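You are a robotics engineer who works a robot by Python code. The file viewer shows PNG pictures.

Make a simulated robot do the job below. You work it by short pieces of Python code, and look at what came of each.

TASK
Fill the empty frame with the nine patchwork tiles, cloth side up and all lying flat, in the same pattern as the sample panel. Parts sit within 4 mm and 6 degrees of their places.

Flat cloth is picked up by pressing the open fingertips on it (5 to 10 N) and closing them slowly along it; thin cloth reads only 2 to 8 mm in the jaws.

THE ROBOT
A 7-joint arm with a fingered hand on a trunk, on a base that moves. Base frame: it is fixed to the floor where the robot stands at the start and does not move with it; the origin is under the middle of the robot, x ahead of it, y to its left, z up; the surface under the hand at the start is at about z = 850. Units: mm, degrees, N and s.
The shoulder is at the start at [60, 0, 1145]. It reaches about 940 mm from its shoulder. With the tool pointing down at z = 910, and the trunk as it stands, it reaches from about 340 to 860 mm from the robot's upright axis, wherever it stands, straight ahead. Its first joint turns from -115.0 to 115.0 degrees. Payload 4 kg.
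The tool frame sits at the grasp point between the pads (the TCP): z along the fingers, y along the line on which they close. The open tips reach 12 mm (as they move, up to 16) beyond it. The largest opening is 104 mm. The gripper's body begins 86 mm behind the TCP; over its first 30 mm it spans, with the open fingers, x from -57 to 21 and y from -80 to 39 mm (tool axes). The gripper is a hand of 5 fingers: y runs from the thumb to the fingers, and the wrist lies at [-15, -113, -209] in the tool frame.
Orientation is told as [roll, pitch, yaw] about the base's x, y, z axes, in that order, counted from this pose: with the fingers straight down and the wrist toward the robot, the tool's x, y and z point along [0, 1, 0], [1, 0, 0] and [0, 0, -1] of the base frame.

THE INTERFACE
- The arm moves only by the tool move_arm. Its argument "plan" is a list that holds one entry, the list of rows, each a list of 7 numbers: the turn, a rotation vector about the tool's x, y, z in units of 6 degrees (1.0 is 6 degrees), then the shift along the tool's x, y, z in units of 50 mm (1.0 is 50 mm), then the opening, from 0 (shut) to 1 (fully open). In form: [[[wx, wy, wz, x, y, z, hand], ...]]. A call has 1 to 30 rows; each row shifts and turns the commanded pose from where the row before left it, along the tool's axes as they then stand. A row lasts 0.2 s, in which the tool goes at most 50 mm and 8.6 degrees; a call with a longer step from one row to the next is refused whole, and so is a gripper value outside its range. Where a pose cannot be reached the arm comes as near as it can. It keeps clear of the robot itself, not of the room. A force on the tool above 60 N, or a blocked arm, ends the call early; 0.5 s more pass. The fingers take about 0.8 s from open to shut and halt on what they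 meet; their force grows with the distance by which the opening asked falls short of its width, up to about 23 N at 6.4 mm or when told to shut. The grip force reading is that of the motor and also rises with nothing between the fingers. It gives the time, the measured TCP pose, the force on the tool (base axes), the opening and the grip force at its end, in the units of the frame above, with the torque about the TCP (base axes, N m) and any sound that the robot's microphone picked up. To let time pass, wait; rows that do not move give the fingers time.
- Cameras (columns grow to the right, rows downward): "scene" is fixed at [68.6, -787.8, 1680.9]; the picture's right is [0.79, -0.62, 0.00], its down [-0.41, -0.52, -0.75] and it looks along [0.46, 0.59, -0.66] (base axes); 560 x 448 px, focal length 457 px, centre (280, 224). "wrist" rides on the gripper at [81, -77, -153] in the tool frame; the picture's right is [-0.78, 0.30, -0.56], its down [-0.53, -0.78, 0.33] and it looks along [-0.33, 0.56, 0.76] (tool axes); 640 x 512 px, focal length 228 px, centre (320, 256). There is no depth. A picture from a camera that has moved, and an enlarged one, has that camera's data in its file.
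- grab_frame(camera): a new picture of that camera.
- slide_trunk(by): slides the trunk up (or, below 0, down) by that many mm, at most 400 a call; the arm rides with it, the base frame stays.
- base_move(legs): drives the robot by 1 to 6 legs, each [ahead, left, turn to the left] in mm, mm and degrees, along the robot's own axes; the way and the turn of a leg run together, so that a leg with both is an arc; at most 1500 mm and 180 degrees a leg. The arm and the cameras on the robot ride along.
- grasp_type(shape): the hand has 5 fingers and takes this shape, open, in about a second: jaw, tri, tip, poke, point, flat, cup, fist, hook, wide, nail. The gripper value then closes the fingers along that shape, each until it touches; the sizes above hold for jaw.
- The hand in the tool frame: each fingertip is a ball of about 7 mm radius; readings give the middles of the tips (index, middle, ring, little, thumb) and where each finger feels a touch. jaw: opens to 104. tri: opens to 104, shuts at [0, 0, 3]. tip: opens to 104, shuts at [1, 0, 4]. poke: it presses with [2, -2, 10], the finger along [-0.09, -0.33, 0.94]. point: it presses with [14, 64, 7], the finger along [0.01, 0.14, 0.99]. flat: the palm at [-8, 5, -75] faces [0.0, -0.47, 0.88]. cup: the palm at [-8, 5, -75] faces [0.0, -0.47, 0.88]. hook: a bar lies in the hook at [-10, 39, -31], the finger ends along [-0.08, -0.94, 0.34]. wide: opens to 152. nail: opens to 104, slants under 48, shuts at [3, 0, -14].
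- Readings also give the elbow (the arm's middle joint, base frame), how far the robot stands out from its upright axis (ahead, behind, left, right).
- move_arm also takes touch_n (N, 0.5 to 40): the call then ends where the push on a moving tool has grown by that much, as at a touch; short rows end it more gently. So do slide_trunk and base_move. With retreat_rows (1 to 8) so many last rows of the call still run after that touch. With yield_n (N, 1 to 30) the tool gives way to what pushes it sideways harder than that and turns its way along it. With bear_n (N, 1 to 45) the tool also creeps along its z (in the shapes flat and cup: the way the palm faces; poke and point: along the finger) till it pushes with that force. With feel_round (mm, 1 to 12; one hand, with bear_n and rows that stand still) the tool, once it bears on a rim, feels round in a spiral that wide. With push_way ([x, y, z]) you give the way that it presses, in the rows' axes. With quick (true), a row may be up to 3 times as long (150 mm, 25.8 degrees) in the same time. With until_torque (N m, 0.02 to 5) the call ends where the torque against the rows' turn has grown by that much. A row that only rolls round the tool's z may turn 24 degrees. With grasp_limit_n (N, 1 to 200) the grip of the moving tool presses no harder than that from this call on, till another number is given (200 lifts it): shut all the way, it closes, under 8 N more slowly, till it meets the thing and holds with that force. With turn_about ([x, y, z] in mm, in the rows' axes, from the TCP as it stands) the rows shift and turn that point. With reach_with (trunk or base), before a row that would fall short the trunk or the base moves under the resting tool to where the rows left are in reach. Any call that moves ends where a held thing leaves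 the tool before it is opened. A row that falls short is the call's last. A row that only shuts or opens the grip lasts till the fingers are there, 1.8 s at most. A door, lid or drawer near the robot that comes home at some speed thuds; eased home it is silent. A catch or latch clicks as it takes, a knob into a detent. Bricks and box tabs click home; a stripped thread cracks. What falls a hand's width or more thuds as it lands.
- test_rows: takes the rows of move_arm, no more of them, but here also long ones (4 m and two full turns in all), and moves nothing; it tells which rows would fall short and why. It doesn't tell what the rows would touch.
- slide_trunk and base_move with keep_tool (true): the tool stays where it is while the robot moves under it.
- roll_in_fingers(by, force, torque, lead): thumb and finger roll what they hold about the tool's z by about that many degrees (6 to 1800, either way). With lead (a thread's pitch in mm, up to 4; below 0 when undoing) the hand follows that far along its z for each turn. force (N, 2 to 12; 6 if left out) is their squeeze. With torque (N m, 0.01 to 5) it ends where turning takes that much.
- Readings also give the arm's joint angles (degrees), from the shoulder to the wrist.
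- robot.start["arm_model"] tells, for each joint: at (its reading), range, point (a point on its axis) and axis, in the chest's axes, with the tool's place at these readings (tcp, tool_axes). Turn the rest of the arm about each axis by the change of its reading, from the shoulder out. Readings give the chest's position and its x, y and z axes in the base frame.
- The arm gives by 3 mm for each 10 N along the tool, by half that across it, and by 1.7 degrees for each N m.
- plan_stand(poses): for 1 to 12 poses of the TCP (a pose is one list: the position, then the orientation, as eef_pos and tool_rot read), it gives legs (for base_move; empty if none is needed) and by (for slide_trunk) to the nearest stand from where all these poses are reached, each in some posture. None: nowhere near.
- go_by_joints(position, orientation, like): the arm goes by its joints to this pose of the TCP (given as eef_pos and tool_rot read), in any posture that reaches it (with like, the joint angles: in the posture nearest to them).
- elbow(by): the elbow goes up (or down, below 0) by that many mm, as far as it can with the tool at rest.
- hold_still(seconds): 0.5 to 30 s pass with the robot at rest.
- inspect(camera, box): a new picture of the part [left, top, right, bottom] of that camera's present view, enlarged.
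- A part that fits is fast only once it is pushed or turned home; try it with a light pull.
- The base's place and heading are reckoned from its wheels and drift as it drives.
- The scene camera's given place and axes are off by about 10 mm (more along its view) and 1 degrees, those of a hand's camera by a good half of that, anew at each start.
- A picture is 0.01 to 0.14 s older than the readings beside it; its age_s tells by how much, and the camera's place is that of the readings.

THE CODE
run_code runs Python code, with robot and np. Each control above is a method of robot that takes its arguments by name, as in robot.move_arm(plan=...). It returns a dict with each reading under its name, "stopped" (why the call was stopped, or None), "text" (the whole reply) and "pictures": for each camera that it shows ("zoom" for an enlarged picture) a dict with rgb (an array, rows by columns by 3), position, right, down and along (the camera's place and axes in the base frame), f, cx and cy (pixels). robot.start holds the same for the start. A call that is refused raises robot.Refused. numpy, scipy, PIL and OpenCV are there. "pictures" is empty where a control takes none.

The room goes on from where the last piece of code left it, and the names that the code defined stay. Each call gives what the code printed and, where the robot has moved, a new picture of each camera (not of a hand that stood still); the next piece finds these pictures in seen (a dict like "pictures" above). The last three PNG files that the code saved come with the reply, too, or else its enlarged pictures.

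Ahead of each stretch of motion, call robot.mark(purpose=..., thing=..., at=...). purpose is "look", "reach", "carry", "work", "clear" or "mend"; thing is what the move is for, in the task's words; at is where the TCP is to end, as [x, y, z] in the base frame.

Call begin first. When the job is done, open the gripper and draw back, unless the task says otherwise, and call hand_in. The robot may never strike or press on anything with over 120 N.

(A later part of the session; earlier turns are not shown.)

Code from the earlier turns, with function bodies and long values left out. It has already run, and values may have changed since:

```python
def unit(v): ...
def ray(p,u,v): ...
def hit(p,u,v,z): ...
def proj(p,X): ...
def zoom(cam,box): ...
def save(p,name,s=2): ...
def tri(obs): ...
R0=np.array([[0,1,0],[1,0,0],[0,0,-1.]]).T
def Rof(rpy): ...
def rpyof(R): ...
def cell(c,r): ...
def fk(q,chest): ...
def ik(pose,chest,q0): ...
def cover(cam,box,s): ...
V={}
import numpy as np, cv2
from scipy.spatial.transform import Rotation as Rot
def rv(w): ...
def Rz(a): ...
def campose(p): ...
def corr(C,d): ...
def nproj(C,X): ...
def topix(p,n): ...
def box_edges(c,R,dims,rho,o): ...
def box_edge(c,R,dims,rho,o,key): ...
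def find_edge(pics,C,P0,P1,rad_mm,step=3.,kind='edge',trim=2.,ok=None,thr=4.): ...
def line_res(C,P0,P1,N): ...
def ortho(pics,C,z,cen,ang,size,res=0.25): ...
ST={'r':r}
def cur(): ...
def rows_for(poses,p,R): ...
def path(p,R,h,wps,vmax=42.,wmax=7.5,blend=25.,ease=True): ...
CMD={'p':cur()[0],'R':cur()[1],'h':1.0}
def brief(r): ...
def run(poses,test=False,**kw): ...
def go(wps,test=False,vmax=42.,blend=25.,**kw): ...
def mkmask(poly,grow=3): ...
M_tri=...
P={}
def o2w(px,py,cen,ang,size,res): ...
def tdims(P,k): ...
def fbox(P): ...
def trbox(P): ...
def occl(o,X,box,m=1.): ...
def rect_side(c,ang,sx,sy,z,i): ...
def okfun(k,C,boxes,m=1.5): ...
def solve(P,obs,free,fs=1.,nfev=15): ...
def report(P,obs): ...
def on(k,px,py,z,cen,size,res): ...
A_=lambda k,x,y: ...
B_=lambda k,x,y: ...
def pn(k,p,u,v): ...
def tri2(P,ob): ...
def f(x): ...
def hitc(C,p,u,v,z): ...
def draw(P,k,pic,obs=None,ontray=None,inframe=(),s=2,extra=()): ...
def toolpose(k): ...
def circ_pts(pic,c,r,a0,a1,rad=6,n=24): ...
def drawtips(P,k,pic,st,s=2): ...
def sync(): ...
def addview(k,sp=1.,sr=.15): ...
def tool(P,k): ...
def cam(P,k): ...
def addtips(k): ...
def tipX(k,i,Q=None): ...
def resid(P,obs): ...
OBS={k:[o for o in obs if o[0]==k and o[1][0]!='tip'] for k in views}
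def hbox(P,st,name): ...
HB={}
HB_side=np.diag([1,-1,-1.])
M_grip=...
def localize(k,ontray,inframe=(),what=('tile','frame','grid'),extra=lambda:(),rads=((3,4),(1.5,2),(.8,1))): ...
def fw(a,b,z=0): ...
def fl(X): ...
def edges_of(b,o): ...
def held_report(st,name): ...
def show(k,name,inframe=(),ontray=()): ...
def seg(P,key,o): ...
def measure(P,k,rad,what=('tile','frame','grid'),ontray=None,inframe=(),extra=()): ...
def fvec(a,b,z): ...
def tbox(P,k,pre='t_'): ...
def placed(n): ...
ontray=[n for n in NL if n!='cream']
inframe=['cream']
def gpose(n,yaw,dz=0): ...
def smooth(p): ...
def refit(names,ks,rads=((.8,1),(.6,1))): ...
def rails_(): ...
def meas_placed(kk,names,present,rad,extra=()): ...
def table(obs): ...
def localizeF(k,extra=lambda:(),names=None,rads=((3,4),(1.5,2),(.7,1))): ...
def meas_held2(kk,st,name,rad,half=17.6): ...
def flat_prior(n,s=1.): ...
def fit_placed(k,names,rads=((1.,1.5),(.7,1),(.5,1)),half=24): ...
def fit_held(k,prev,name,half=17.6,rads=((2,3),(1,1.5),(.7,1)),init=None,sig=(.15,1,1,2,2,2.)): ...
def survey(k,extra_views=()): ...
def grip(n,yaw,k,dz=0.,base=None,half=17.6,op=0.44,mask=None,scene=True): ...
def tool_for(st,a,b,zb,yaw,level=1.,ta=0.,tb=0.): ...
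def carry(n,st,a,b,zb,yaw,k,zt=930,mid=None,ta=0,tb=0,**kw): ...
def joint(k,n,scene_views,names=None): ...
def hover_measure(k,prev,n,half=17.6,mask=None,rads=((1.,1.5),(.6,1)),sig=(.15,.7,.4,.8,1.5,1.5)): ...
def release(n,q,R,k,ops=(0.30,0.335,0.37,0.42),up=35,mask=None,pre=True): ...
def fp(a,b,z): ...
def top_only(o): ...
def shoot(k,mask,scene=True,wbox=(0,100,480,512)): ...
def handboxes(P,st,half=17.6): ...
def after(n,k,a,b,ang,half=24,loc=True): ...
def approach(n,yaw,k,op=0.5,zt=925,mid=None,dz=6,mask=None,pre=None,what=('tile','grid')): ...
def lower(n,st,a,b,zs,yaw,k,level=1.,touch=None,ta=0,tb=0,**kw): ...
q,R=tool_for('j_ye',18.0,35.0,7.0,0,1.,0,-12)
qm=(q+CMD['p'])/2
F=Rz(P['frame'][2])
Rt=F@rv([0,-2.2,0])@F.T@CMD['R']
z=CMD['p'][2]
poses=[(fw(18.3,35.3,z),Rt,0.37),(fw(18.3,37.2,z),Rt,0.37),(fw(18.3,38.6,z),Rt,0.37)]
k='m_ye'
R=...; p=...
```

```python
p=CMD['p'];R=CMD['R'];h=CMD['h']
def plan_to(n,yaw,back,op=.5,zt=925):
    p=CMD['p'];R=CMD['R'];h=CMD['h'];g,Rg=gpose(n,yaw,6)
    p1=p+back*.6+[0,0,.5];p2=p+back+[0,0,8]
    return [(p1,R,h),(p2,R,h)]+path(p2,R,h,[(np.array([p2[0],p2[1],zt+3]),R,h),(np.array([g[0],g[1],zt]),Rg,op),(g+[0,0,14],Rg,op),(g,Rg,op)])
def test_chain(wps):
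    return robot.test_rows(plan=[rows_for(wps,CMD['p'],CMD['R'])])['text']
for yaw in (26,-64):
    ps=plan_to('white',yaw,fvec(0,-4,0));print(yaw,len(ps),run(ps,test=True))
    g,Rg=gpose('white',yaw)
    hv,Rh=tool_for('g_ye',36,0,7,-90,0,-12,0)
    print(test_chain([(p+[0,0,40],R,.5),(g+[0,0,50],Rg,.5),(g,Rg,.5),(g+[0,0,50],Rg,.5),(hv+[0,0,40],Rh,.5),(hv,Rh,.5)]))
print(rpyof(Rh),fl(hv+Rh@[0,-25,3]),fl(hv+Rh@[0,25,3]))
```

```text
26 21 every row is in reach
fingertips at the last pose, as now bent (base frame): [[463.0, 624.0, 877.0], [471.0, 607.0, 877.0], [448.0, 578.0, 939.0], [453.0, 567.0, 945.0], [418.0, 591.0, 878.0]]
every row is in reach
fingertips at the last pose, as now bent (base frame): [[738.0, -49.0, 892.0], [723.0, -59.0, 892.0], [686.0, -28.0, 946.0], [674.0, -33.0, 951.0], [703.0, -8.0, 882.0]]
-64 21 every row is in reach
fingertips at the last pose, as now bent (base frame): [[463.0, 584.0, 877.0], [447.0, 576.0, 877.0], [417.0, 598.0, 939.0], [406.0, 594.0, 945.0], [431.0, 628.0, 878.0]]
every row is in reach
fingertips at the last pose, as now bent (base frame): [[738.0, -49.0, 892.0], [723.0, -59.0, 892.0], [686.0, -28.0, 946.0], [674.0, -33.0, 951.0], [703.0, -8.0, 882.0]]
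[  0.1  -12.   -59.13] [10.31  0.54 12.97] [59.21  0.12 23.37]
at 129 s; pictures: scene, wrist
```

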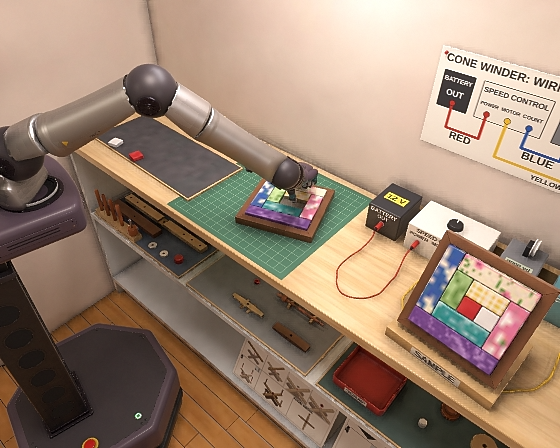

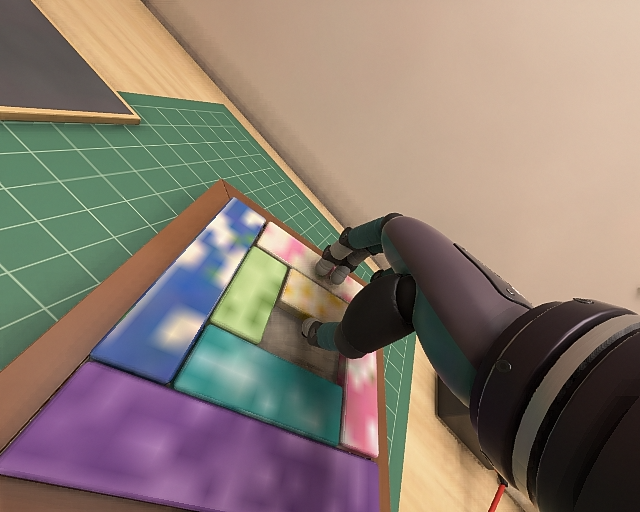

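```python
def do_approach(n,yaw,k,ps):
    robot.mark(purpose='reach',thing=n+' tile',at=gpose(n,yaw)[0].tolist())
    run(ps)
    shoot(k,M_tri,wbox=(0,60,480,512))
    p,R=localize(k,ontray,what=('tile','grid'),rads=((4,5),(2,2),(.8,1)));print('err',p-CMD['p'],rpyof(R)-rpyof(CMD['R']))
    CMD['p'],CMD['R']=p,R
    save(draw(P,k,V[k][0],OBS[k],ontray),'a.png',1)
ps=plan_to('white',26,fvec(0,-4,0))
do_approach('white',26,'a_wh',ps)
survey('sF6',['m_ye'])
```

```text
stopped None; time_s 134.0; eef_pos [443.5, 604.1, 883.6]; tool_rot [0.2, -0.1, 26.5]; wrist_force [0.4, -0.8, 0.2]; moment [-0.02, 0.0, 0.0]; finger_gap 50.2; grip_force 0.0; fingertips [[8.6, 33.0, 4.7], [-9.5, 33.0, 4.0], [-25.3, -7.6, -54.8], [-36.6, -8.1, -62.1], [0.5, -32.8, 2.9]]; joint angles [-76.0, 46.1, -25.6, 109.8, 28.8, -5.0, 6.8]; ["joints allow a turn about the tool's z of: [30.0, -230.0]"]
{('a_wh', 't_'): (76, 0.03)}
a_wh tool [446.22 603.54 883.4 ] [ 0.15  0.03 26.51] noise [ 0.29 -0.44  1.4  -0.05 -0.01 -0.07] sd [0.22 0.13 0.34]
err [ 2.4  -0.76  4.35] [0.15 0.03 0.21]
{('sF6', 'f_'): (357, 0.1), ('m_ye', 'f_'): (334, 0.05)}
cream centre [18.71 72.84] ang 0.01 a[-52.88 90.29] b[55.16 90.52] corners [[90.3, 90.5, 1.5], [90.3, 55.2, 1.5], [-52.9, 90.5, 1.5], [-52.9, 55.2, 1.5]]
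purple centre [  0.56 -72.83] ang -0.01 a[-88.99 90.12] b[-90.51 -55.16] corners [[90.1, -55.2, 1.6], [90.1, -90.5, 1.6], [-89.0, -55.2, 1.5], [-89.0, -90.5, 1.5]]
pink centre [72.77  0.53] ang -0.07 a[55.04 90.51] b[-53.10 54.16] corners [[90.4, -53.1, 1.5], [55.0, -53.1, 1.5], [90.5, 54.1, 1.5], [55.2, 54.2, 1.5]]
blue centre [-72.7   17.49] ang -0.05 a[-90.43 -54.98] b[-54.11 89.08] corners [[-55.1, -54.1, 1.4], [-90.4, -54.1, 1.4], [-55.0, 89.1, 1.4], [-90.3, 89.1, 1.4]]
teal centre [ -0.28 -37.32] ang 0.11 a[-53.92 53.37] b[-55.09 -19.54] corners [[53.3, -19.5, 1.6], [53.4, -54.9, 1.6], [-53.9, -19.8, 1.6], [-53.9, -55.1, 1.6]]
green centre [-36.92  17.03] ang 0.07 a[-54.64 -19.21] b[-18.63 52.69] corners [[-19.2, -18.6, 1.4], [-54.5, -18.6, 1.4], [-19.3, 52.7, 1.4], [-54.6, 52.6, 1.4]]
yellow centre [18.6  37.04] ang -0.30 a[-17.14 54.33] b[19.18 54.90] corners [[54.3, 54.5, 1.5], [54.1, 19.2, 1.5], [-16.9, 54.9, 1.5], [-17.1, 19.6, 1.5]]
at 134 s; pictures: scene, wrist, a.png, c.png
```

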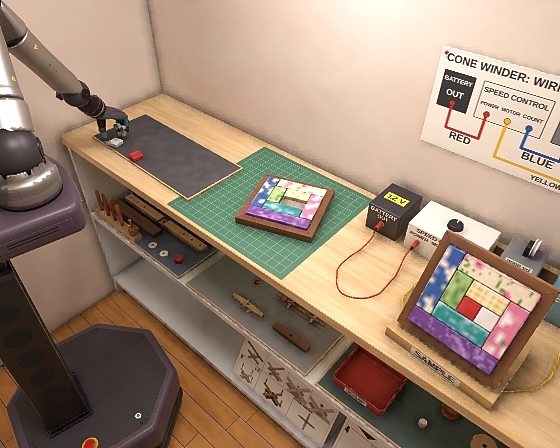

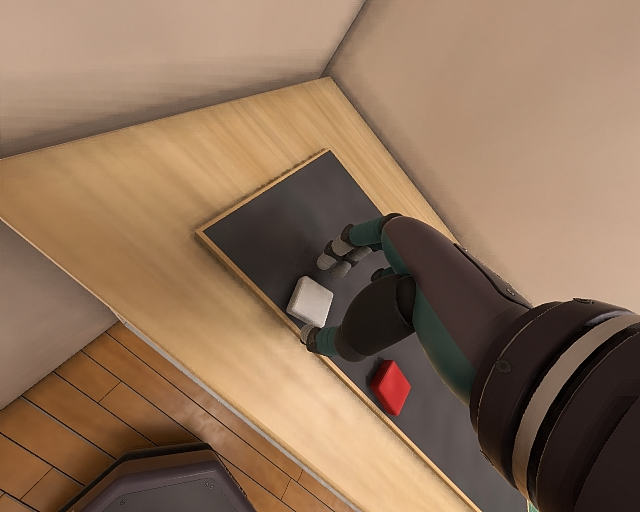

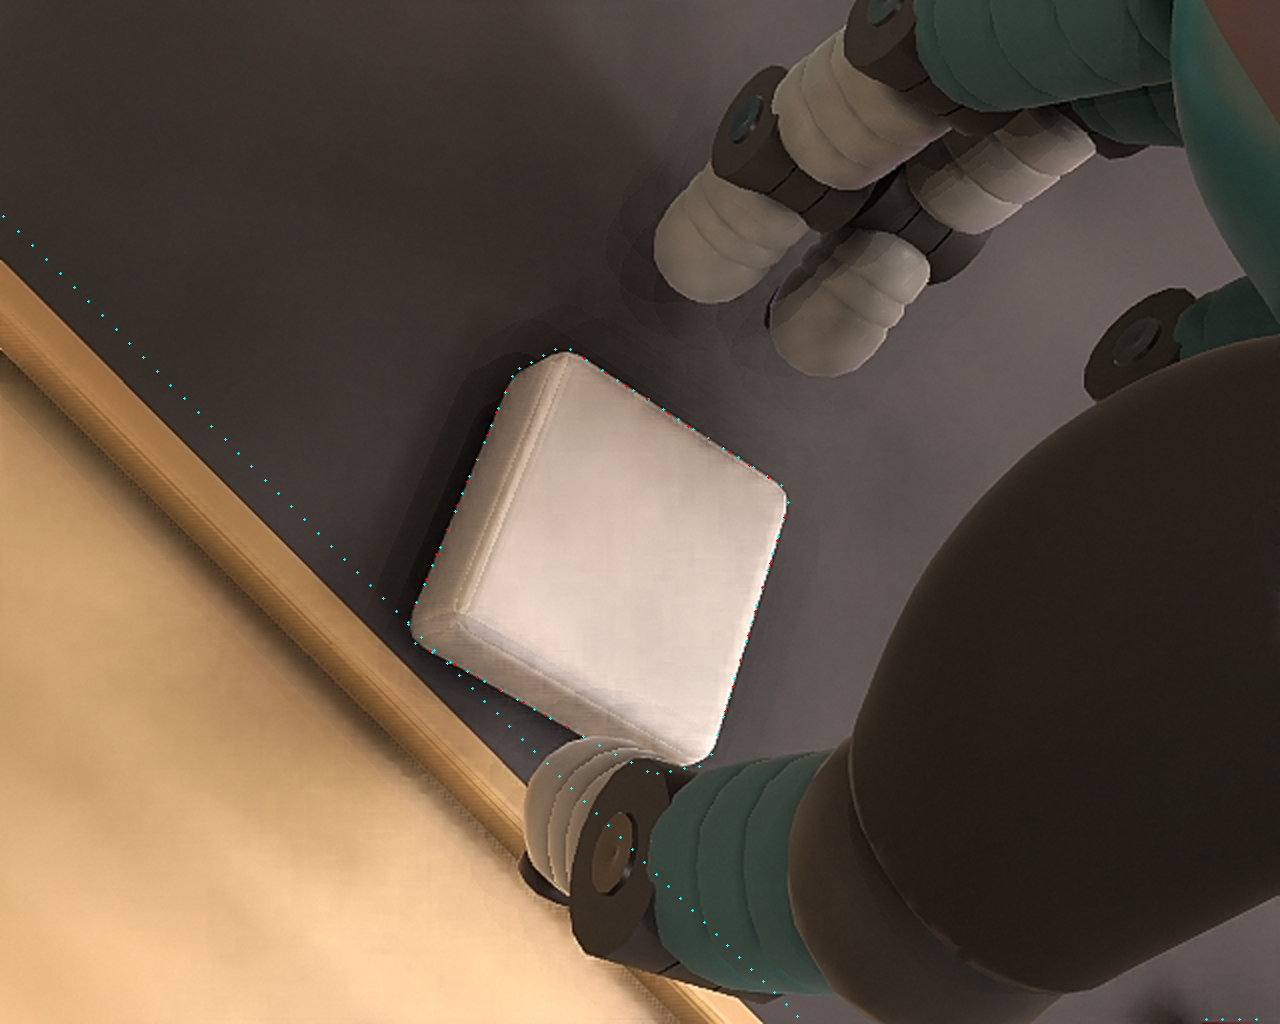

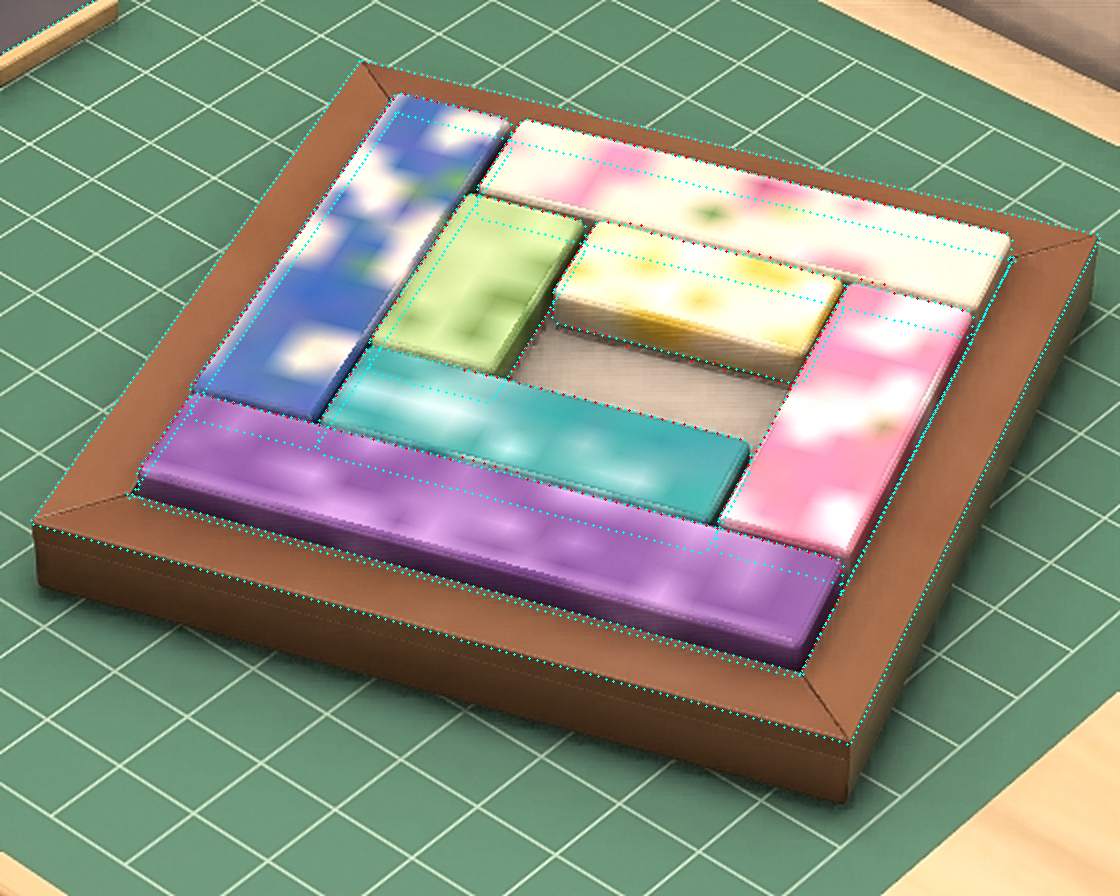

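```python
save(zoom('wrist',[180,200,260,264]),'a.png',1)
save(zoom('wrist',[290,130,370,194]),'b.png',1)
save(zoom('scene',[80,100,160,164]),'c.png',1)
print(ST['r']['text'])
```

```text
time_s: 134.0
eef_pos: [443.5, 604.1, 883.6]
tool_rot: [0.2, -0.1, 26.5]
wrist_force: [0.4, -0.8, 0.2]
moment: [-0.02, 0.0, 0.0]
finger_gap: 50.2
grip_force: 0.0
shape: tri
fingertips: [[8.6, 33.0, 4.7], [-9.5, 33.0, 4.0], [-25.3, -7.6, -54.8], [-36.6, -8.1, -62.1], [0.5, -32.8, 2.9]]
joint angles: [-76.0, 46.1, -25.6, 109.8, 28.8, -5.0, 6.8]
elbow: [183.4, 453.8, 1391.9]
joints allow a turn about the tool's z of: [30.0, -230.0]
trunk travel left (down, up): [-726.0, 264.0]
robot x, y, heading: [61.7, 209.0, -0.3]
stands out: [451.0, 276.0, 437.0, 276.0]
chest position: [60.6, 214.0, 1147.3]
chest axes: [[1.0, -0.0038, -0.0008], [0.0038, 1.0, -0.0021], [0.0008, 0.0021, 1.0]]
at 134 s; pictures: a.png, b.png, c.png
```

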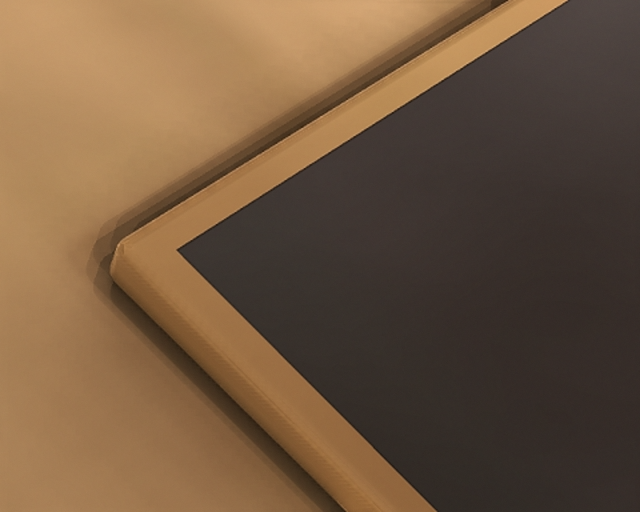

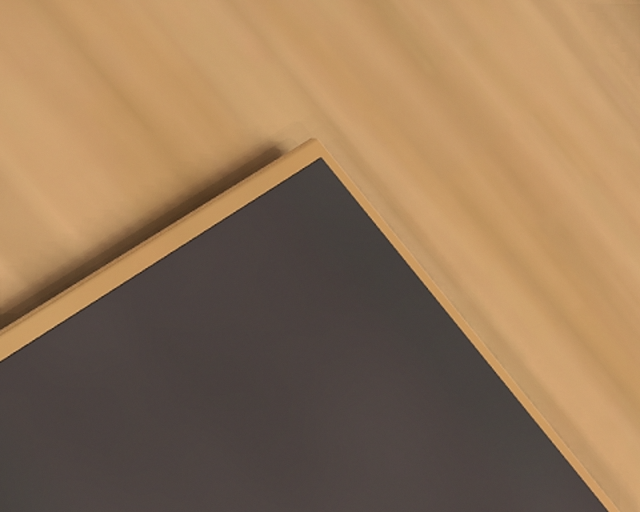

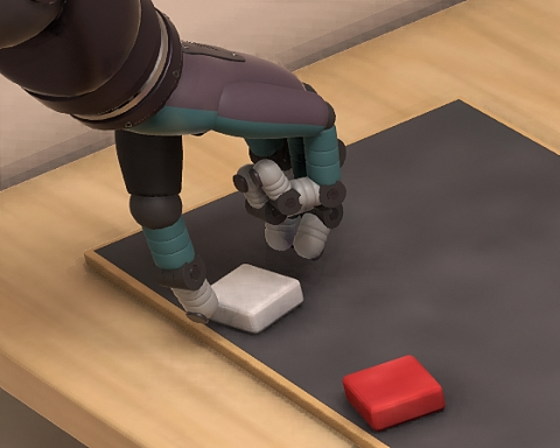

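```python
g,Rg=gpose('white',26,3.0)
run([((g+CMD['p'])/2,Rg,.5),(g,Rg,.5)])
k='b_wh';shoot(k,M_tri,wbox=(0,60,480,512))
p,R=localize(k,ontray,what=('tile','grid'),rads=((4,5),(2,2),(.8,1)));print('err',p-CMD['p'],rpyof(R)-rpyof(CMD['R']))
CMD['p'],CMD['R']=p,R
save(draw(P,k,V[k][0],OBS[k],ontray),'a.png',1)
```

```text
stopped None; time_s 135.0; eef_pos [441.5, 604.9, 875.3]; tool_rot [0.2, 0.1, 26.1]; wrist_force [0.3, 0.0, 0.7]; moment [0.01, 0.0, -0.01]; finger_gap 50.2; grip_force 0.1; fingertips [[8.6, 33.0, 4.7], [-9.5, 33.0, 4.0], [-25.3, -7.6, -54.8], [-36.6, -8.1, -62.1], [0.5, -32.8, 2.9]]; joint angles [-76.6, 47.3, -25.7, 109.6, 29.6, -5.6, 7.4]; ["joints allow a turn about the tool's z of: [30.0, -230.0]"]
{('b_wh', 't_'): (71, 0.05)}
b_wh tool [443.3  604.44 875.86] [ 0.17  0.01 26.01] noise [ 1.25  0.12 -0.65  0.03  0.02 -0.01] sd [0.24 0.13 0.34]
err [-0.52  0.14 -0.19] [ 0.17  0.01 -0.29]
at 135 s; pictures: scene, wrist, a.png
```

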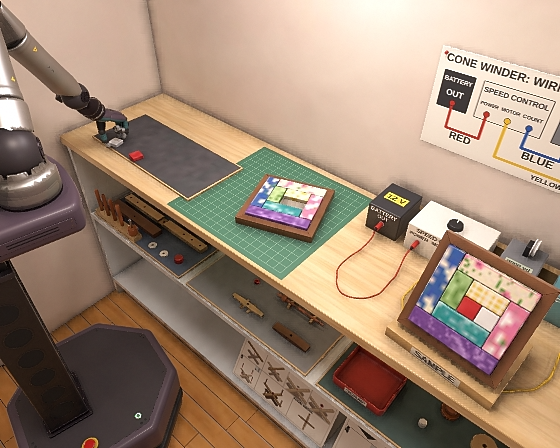

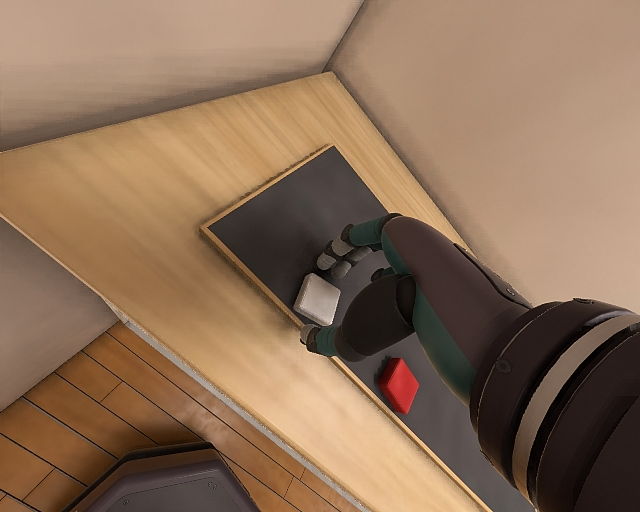

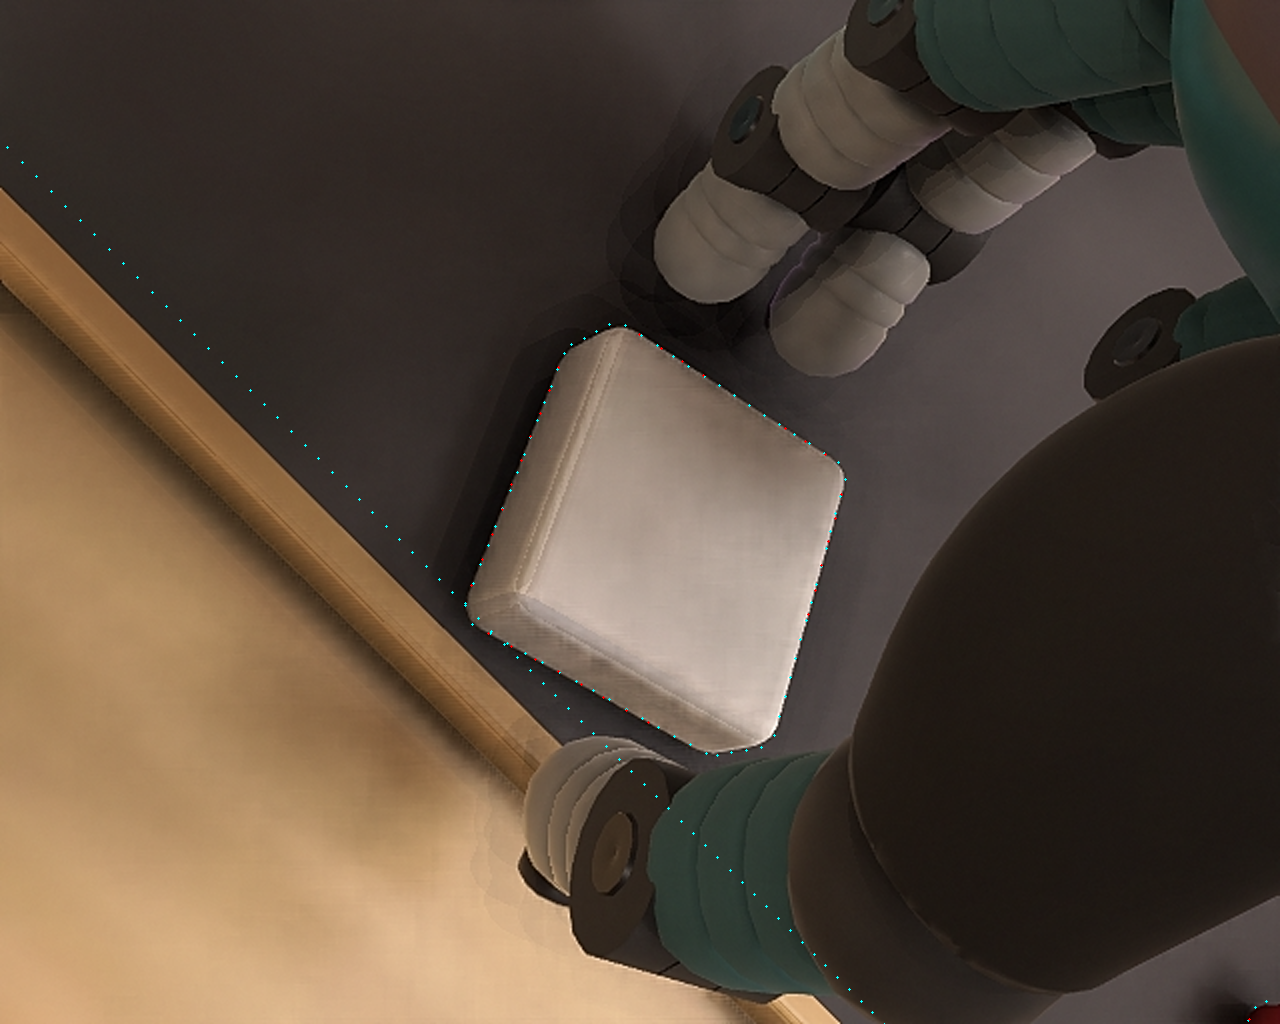

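```python
def grip2(n,yaw,k,dz=0.,op=0.44):
    g,Rg=gpose(n,yaw,dz)
    run([((g+CMD['p'])/2,Rg,CMD['h']),(g,Rg,op),(g,Rg,0.0),(g,Rg,0.0)],grasp_limit_n=8)
    shoot(k,M_grip,scene=True,wbox=(0,60,480,512))
    HB[k]=HB_side;P['h_'+k]=np.array([-.3,0,7.8+dz,0,0,0.])
    p,R=localize(k,ontray,what=('tile',),rads=((3,4),(1.5,2),(.8,1)));print('err',p-CMD['p'],rpyof(R)-rpyof(CMD['R']))
    ontray.remove(n);OBS[k]=[o for o in OBS[k] if o[1][1]!=n]
    x,y,a=P['t_'+n];c=np.array([x,y,P['ztray'][0]+P['tile'][2]/2]);loc=R.T@(c-p)
    Rl=R.T@Rz(rpyof(R)[2])@R0;w=Rot.from_matrix(Rl).as_rotvec(degrees=True)
    CMD['p'],CMD['R']=p,R
    fit_held(k,k,n,17.6,rads=((2,3),(1,1.5),(.6,1)),init=[loc[0],0,loc[2],w[0],w[1],0],sig=(.5,1.5,.3,.7,.4,2))
    c,Rt,_=hbox(P,k,n);print('tile',c,Rot.from_matrix(Rt).as_euler('xyz',degrees=True))
    show(k,n,(),ontray)
print(OBS['b_wh'][0][:2])
grip2('white',26,'g_wh',dz=.3)
```

```text
('b_wh', ('t_', 'white', (0, -1, 1)))
stopped None; time_s 137.1; eef_pos [442.8, 604.5, 871.7]; tool_rot [-0.3, -0.2, 26.5]; wrist_force [-0.7, -0.2, 0.2]; moment [0.01, -0.02, 0.01]; finger_gap 31.5; grip_force 8.0; fingertips [[8.3, 20.9, 3.7], [-8.5, 21.3, 3.7], [-24.3, -7.4, -59.9], [-35.7, -7.7, -66.7], [0.2, -25.0, 2.4]]; joint angles [-76.5, 48.0, -25.5, 109.4, 29.4, -6.1, 7.3]; ['mean force: [-0.01, 0.3, 0.18]', 'touch: [[9.0, 16.0, 3.4], [-7.5, 16.5, 2.5], -, -, [0.6, -19.6, 3.4]]', "joints allow a turn about the tool's z of: [30.0, -230.0]"]
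{('g_wh', 't_'): (57, 0.1)}
g_wh tool [443.13 605.09 871.87] [-0.36 -0.13 26.57] noise [ 0.    0.28 -0.82 -0.03  0.01  0.03] sd [0.32 0.27 0.46]
err [-0.69  0.79 -1.48] [-0.36 -0.13  0.27]
{('g_wh', 'h'): (25, 0.17), ('sg_wh', 'h'): (27, 0.08)}
h [-1.26 -1.03  6.22  0.25  0.12 -0.97] sd [0.12 0.31 0.14 0.57 0.36 0.72]
tile [442.8  603.48 865.65] [  0.13   0.25 117.54]
at 137 s; pictures: scene, wrist, a.png, b.png
```

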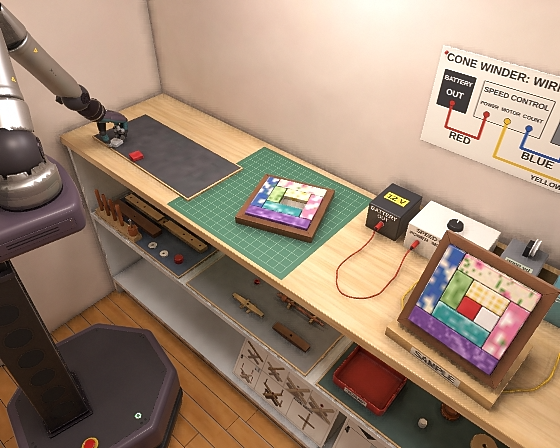

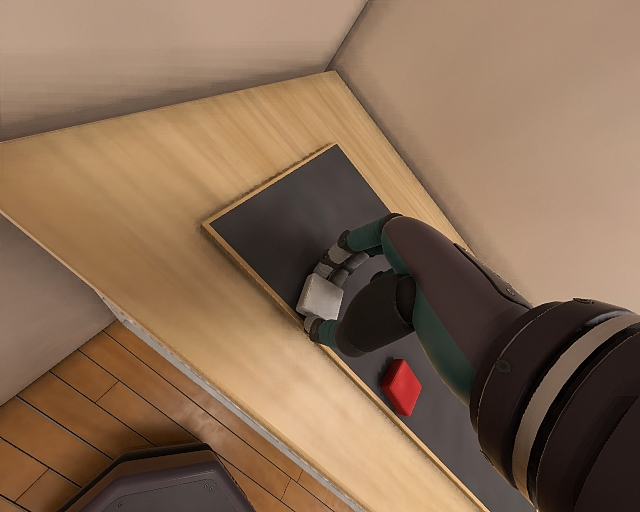

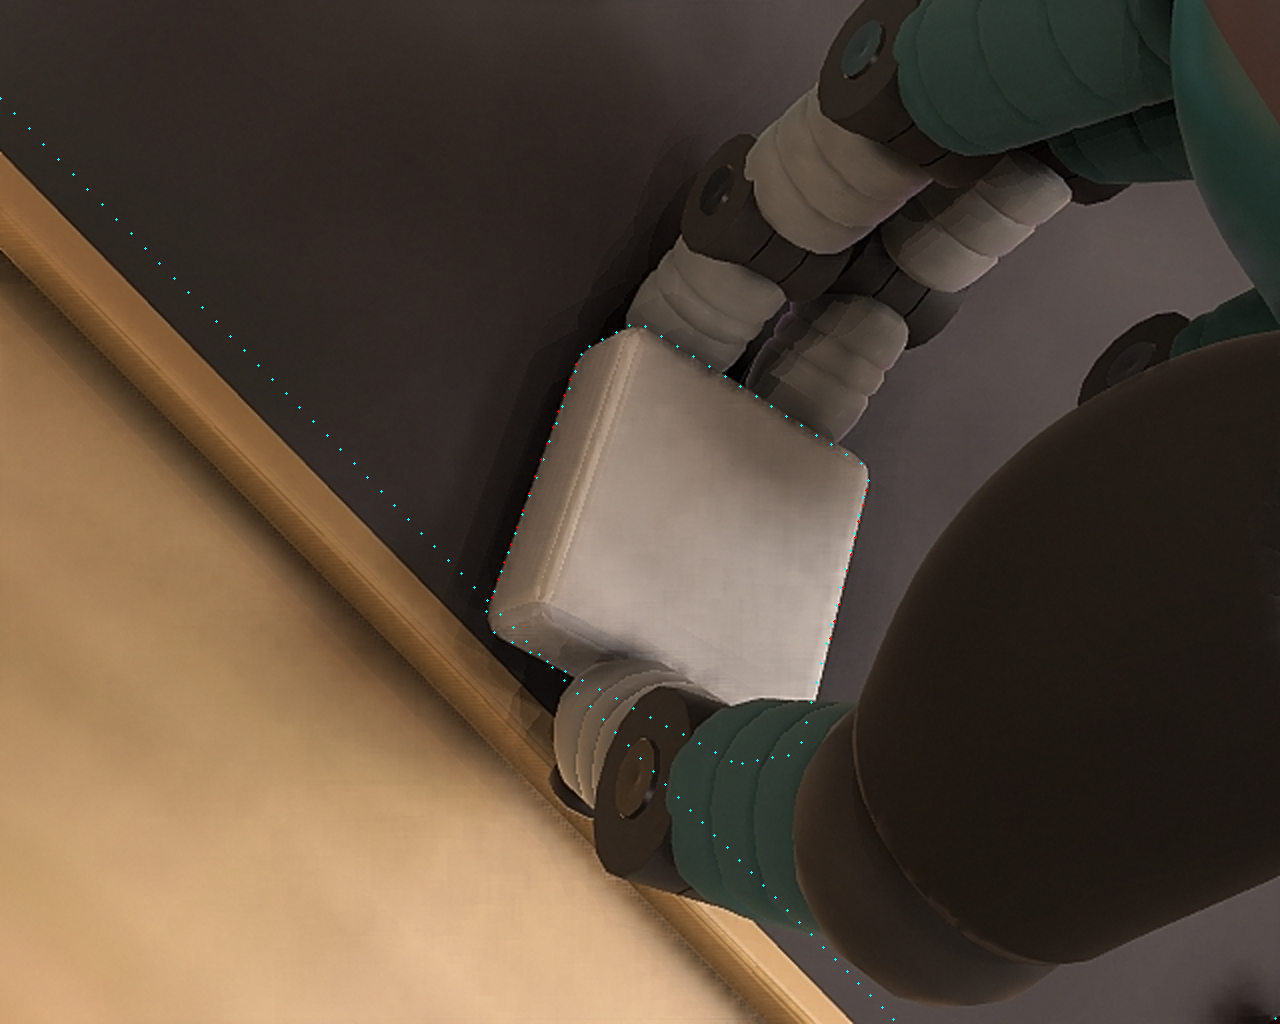

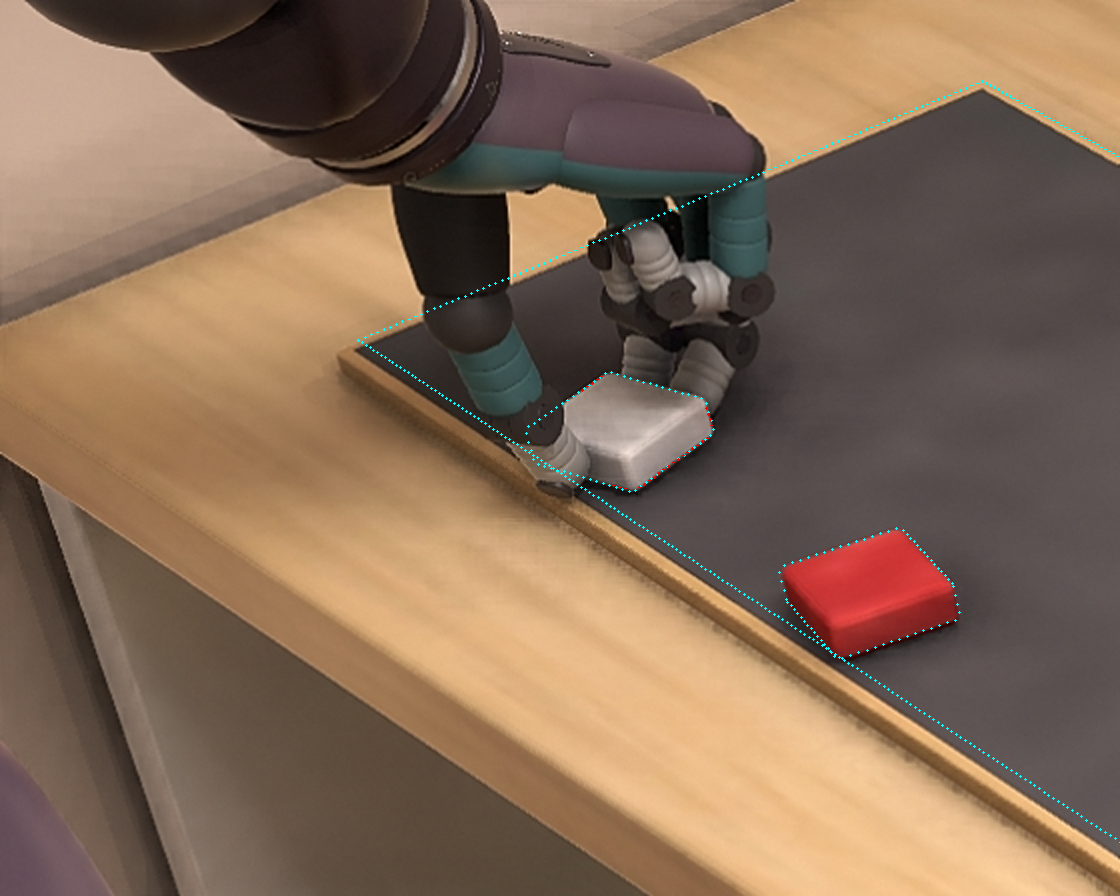

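```python
carry('white','g_wh',34.2,-0.1,25,-90,'h_wh',ta=-12,zt=932)
```

```text
every row is in reach
stopped None; time_s 142.6; eef_pos [716.0, -30.9, 903.4]; tool_rot [0.0, -12.0, -59.7]; wrist_force [-0.3, 0.6, 0.5]; moment [0.0, -0.01, -0.01]; finger_gap 30.7; grip_force 7.8; fingertips [[8.3, 20.9, 3.7], [-9.1, 20.4, 4.1], [-25.3, -4.8, -64.9], [-37.2, -6.9, -70.2], [0.2, -25.0, 2.4]]; joint angles [-22.0, 72.5, -57.9, 84.3, 41.3, 14.2, 30.0]; ['touch: [[9.1, 16.1, 4.1], [-9.3, 16.3, 3.9], -, -, [-0.6, -19.5, 2.5]]', "joints allow a turn about the tool's z of: [100.0, -170.0]"]
{('h_wh', 'grid'): (47, 0.04), ('h_wh', 'fout'): (56, 0.05), ('h_wh', 'f_'): (374, 0.04)}
h_wh tool [715.04 -31.44 903.6 ] [ -0.08 -11.9  -59.55] noise [-0.85 -0.61 -0.66 -0.01  0.   -0.08] sd [0.06 0.06 0.07]
err(frame axes) [-0.55 -2.44 -3.53] [-0.23  0.22  0.08]
{('h_wh', 'h'): (24, 0.04), ('sh_wh', 'h'): (22, 0.29)}
h [-1.07 -0.82  5.96  0.67 -1.59 -1.13] sd [0.11 0.28 0.22 0.69 1.03 0.67]
held white centre [33.77 -2.38 27.69] euler [-11.22   1.87  -0.15] 
 bottom corners [[52.21, -20.17, 25.9], [17.54, -20.3, 19.03], [52.3, 15.15, 24.75], [17.63, 15.02, 17.88]] half 90.6346161658465
at 143 s; pictures: scene, wrist, a.png, b.png
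```

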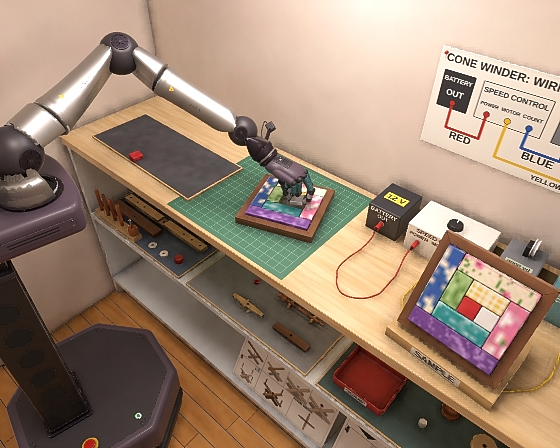

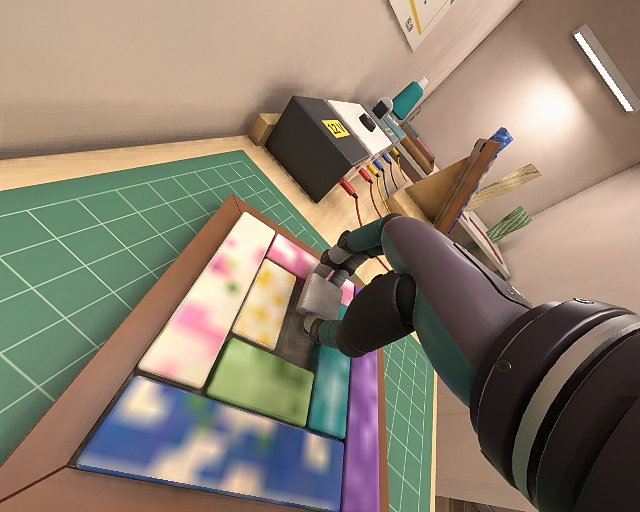

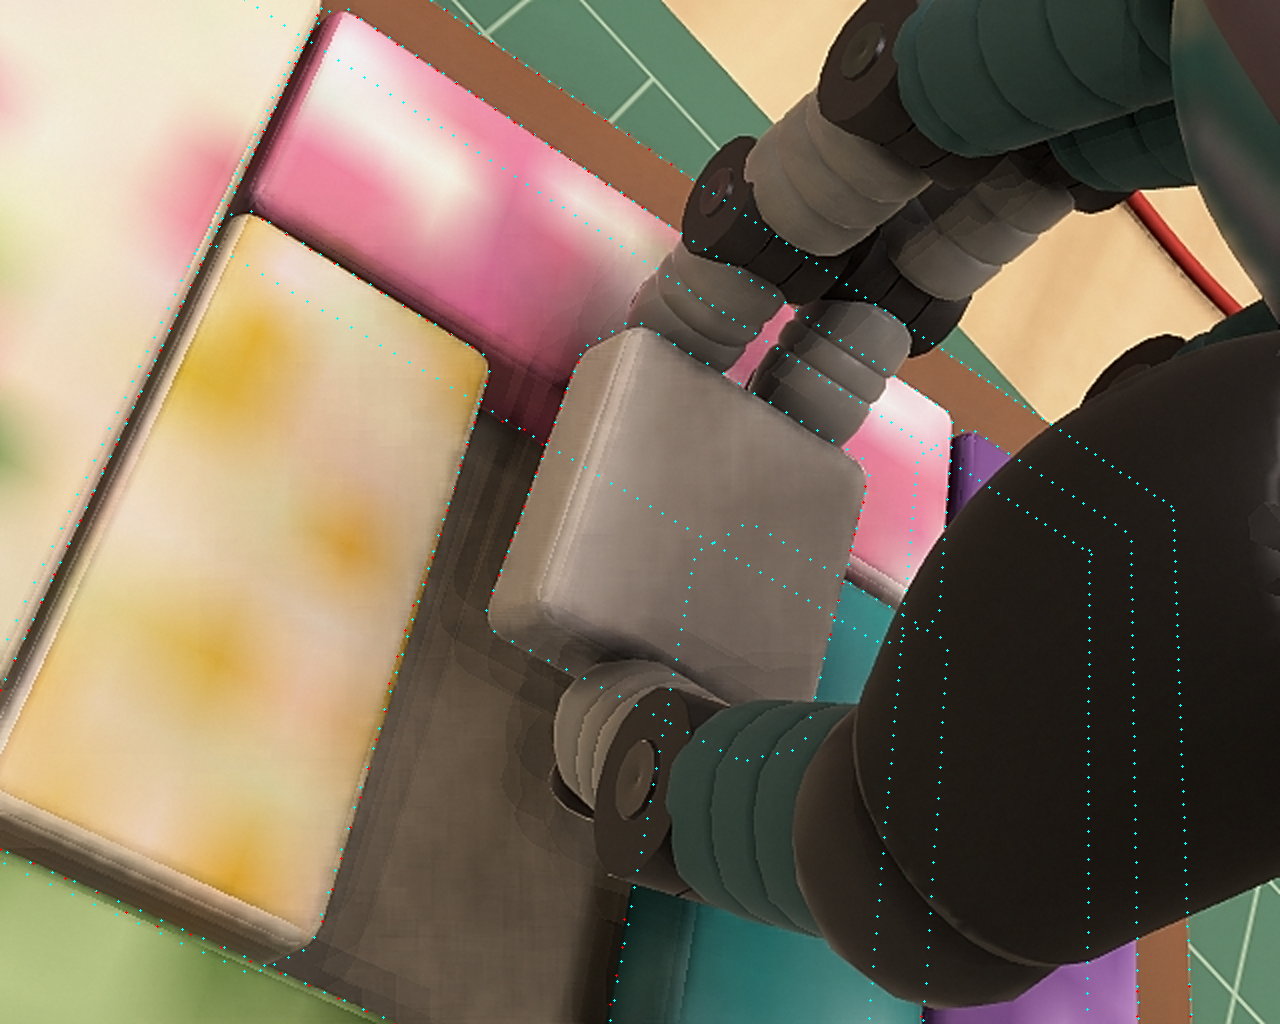

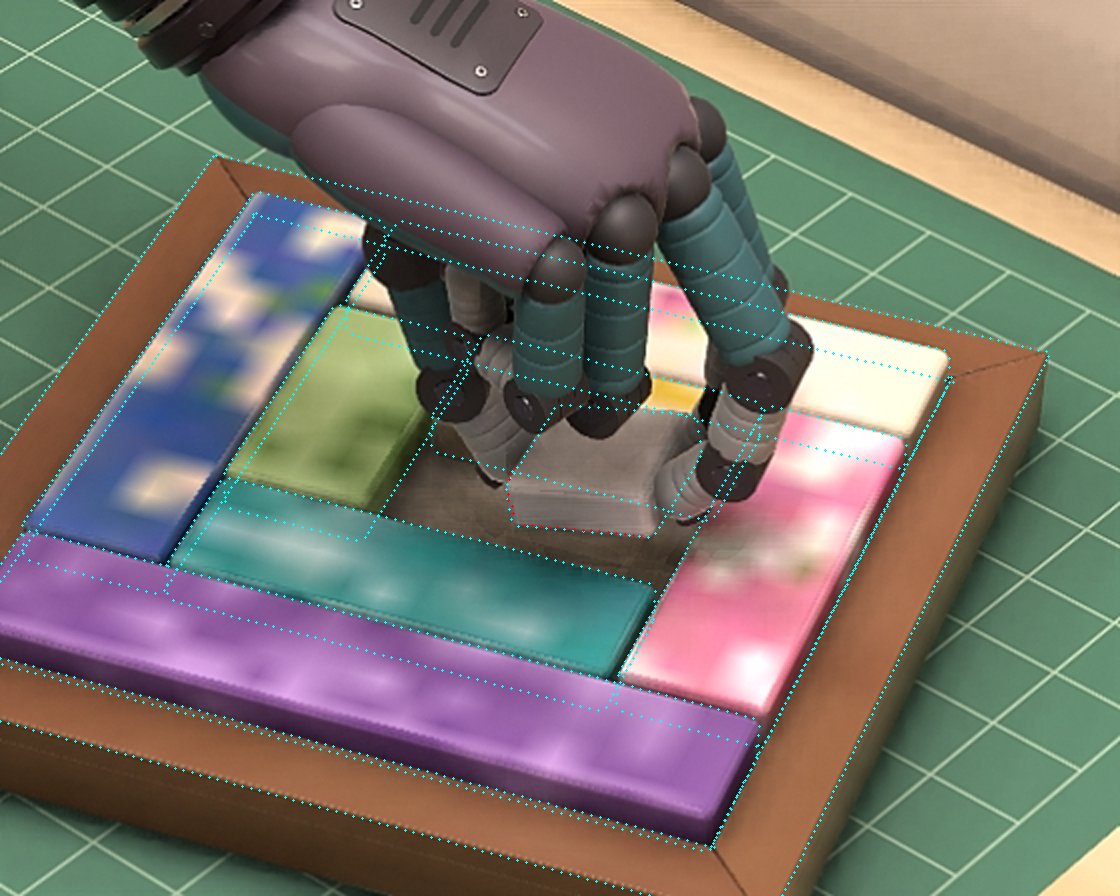

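```python
P['h_h_wh'][3:]=[0.4,-0.4,-1.1]
lower('white','h_wh',34.3,-0.2,[21.2,20.3],-90,'i_wh',ta=-12,sig=(.15,.5,.2,.5,.5,1.))
```

```text
stopped None; time_s 143.4; eef_pos [716.9, -30.7, 901.8]; tool_rot [0.5, -12.3, -60.2]; wrist_force [0.0, 0.1, -0.6]; moment [-0.04, -0.02, 0.01]; finger_gap 30.7; grip_force 8.2; fingertips [[8.3, 20.9, 3.7], [-9.1, 20.4, 4.1], [-25.3, -4.8, -64.9], [-37.2, -6.9, -70.2], [0.2, -25.0, 2.4]]; joint angles [-22.2, 73.1, -58.2, 84.0, 41.8, 14.1, 31.0]; ['touch: [[9.4, 16.7, 4.6], [-9.2, 15.5, 4.3], -, -, [0.1, -19.3, 3.7]]', "joints allow a turn about the tool's z of: [110.0, -170.0]"]
{('i_wh', 'grid'): (48, 0.04), ('i_wh', 'fout'): (54, 0.04), ('i_wh', 'f_'): (368, 0.06)}
i_wh tool [716.87 -30.78 901.77] [  0.52 -12.18 -60.19] noise [-0.45  0.79 -0.09 -0.04  0.04 -0.04] sd [0.06 0.06 0.07]
err(frame axes) [-0.09 -0.21 -0.37] [-0.12  0.21 -0.43]
{('i_wh', 'h'): (25, 0.05), ('si_wh', 'h'): (22, 0.21)}
h [-1.   -0.85  5.83  0.51 -0.63 -1.02] sd [0.09 0.22 0.14 0.46 0.46 0.58]
held white centre [34.13 -0.35 25.96] euler [-11.68   0.32  -0.58] 
 bottom corners [[52.45, -18.22, 23.84], [17.84, -17.9, 16.69], [52.81, 17.12, 23.65], [18.2, 17.43, 16.5]] half 90.6346161658465
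at 143 s; pictures: scene, wrist, a.png, b.png
```

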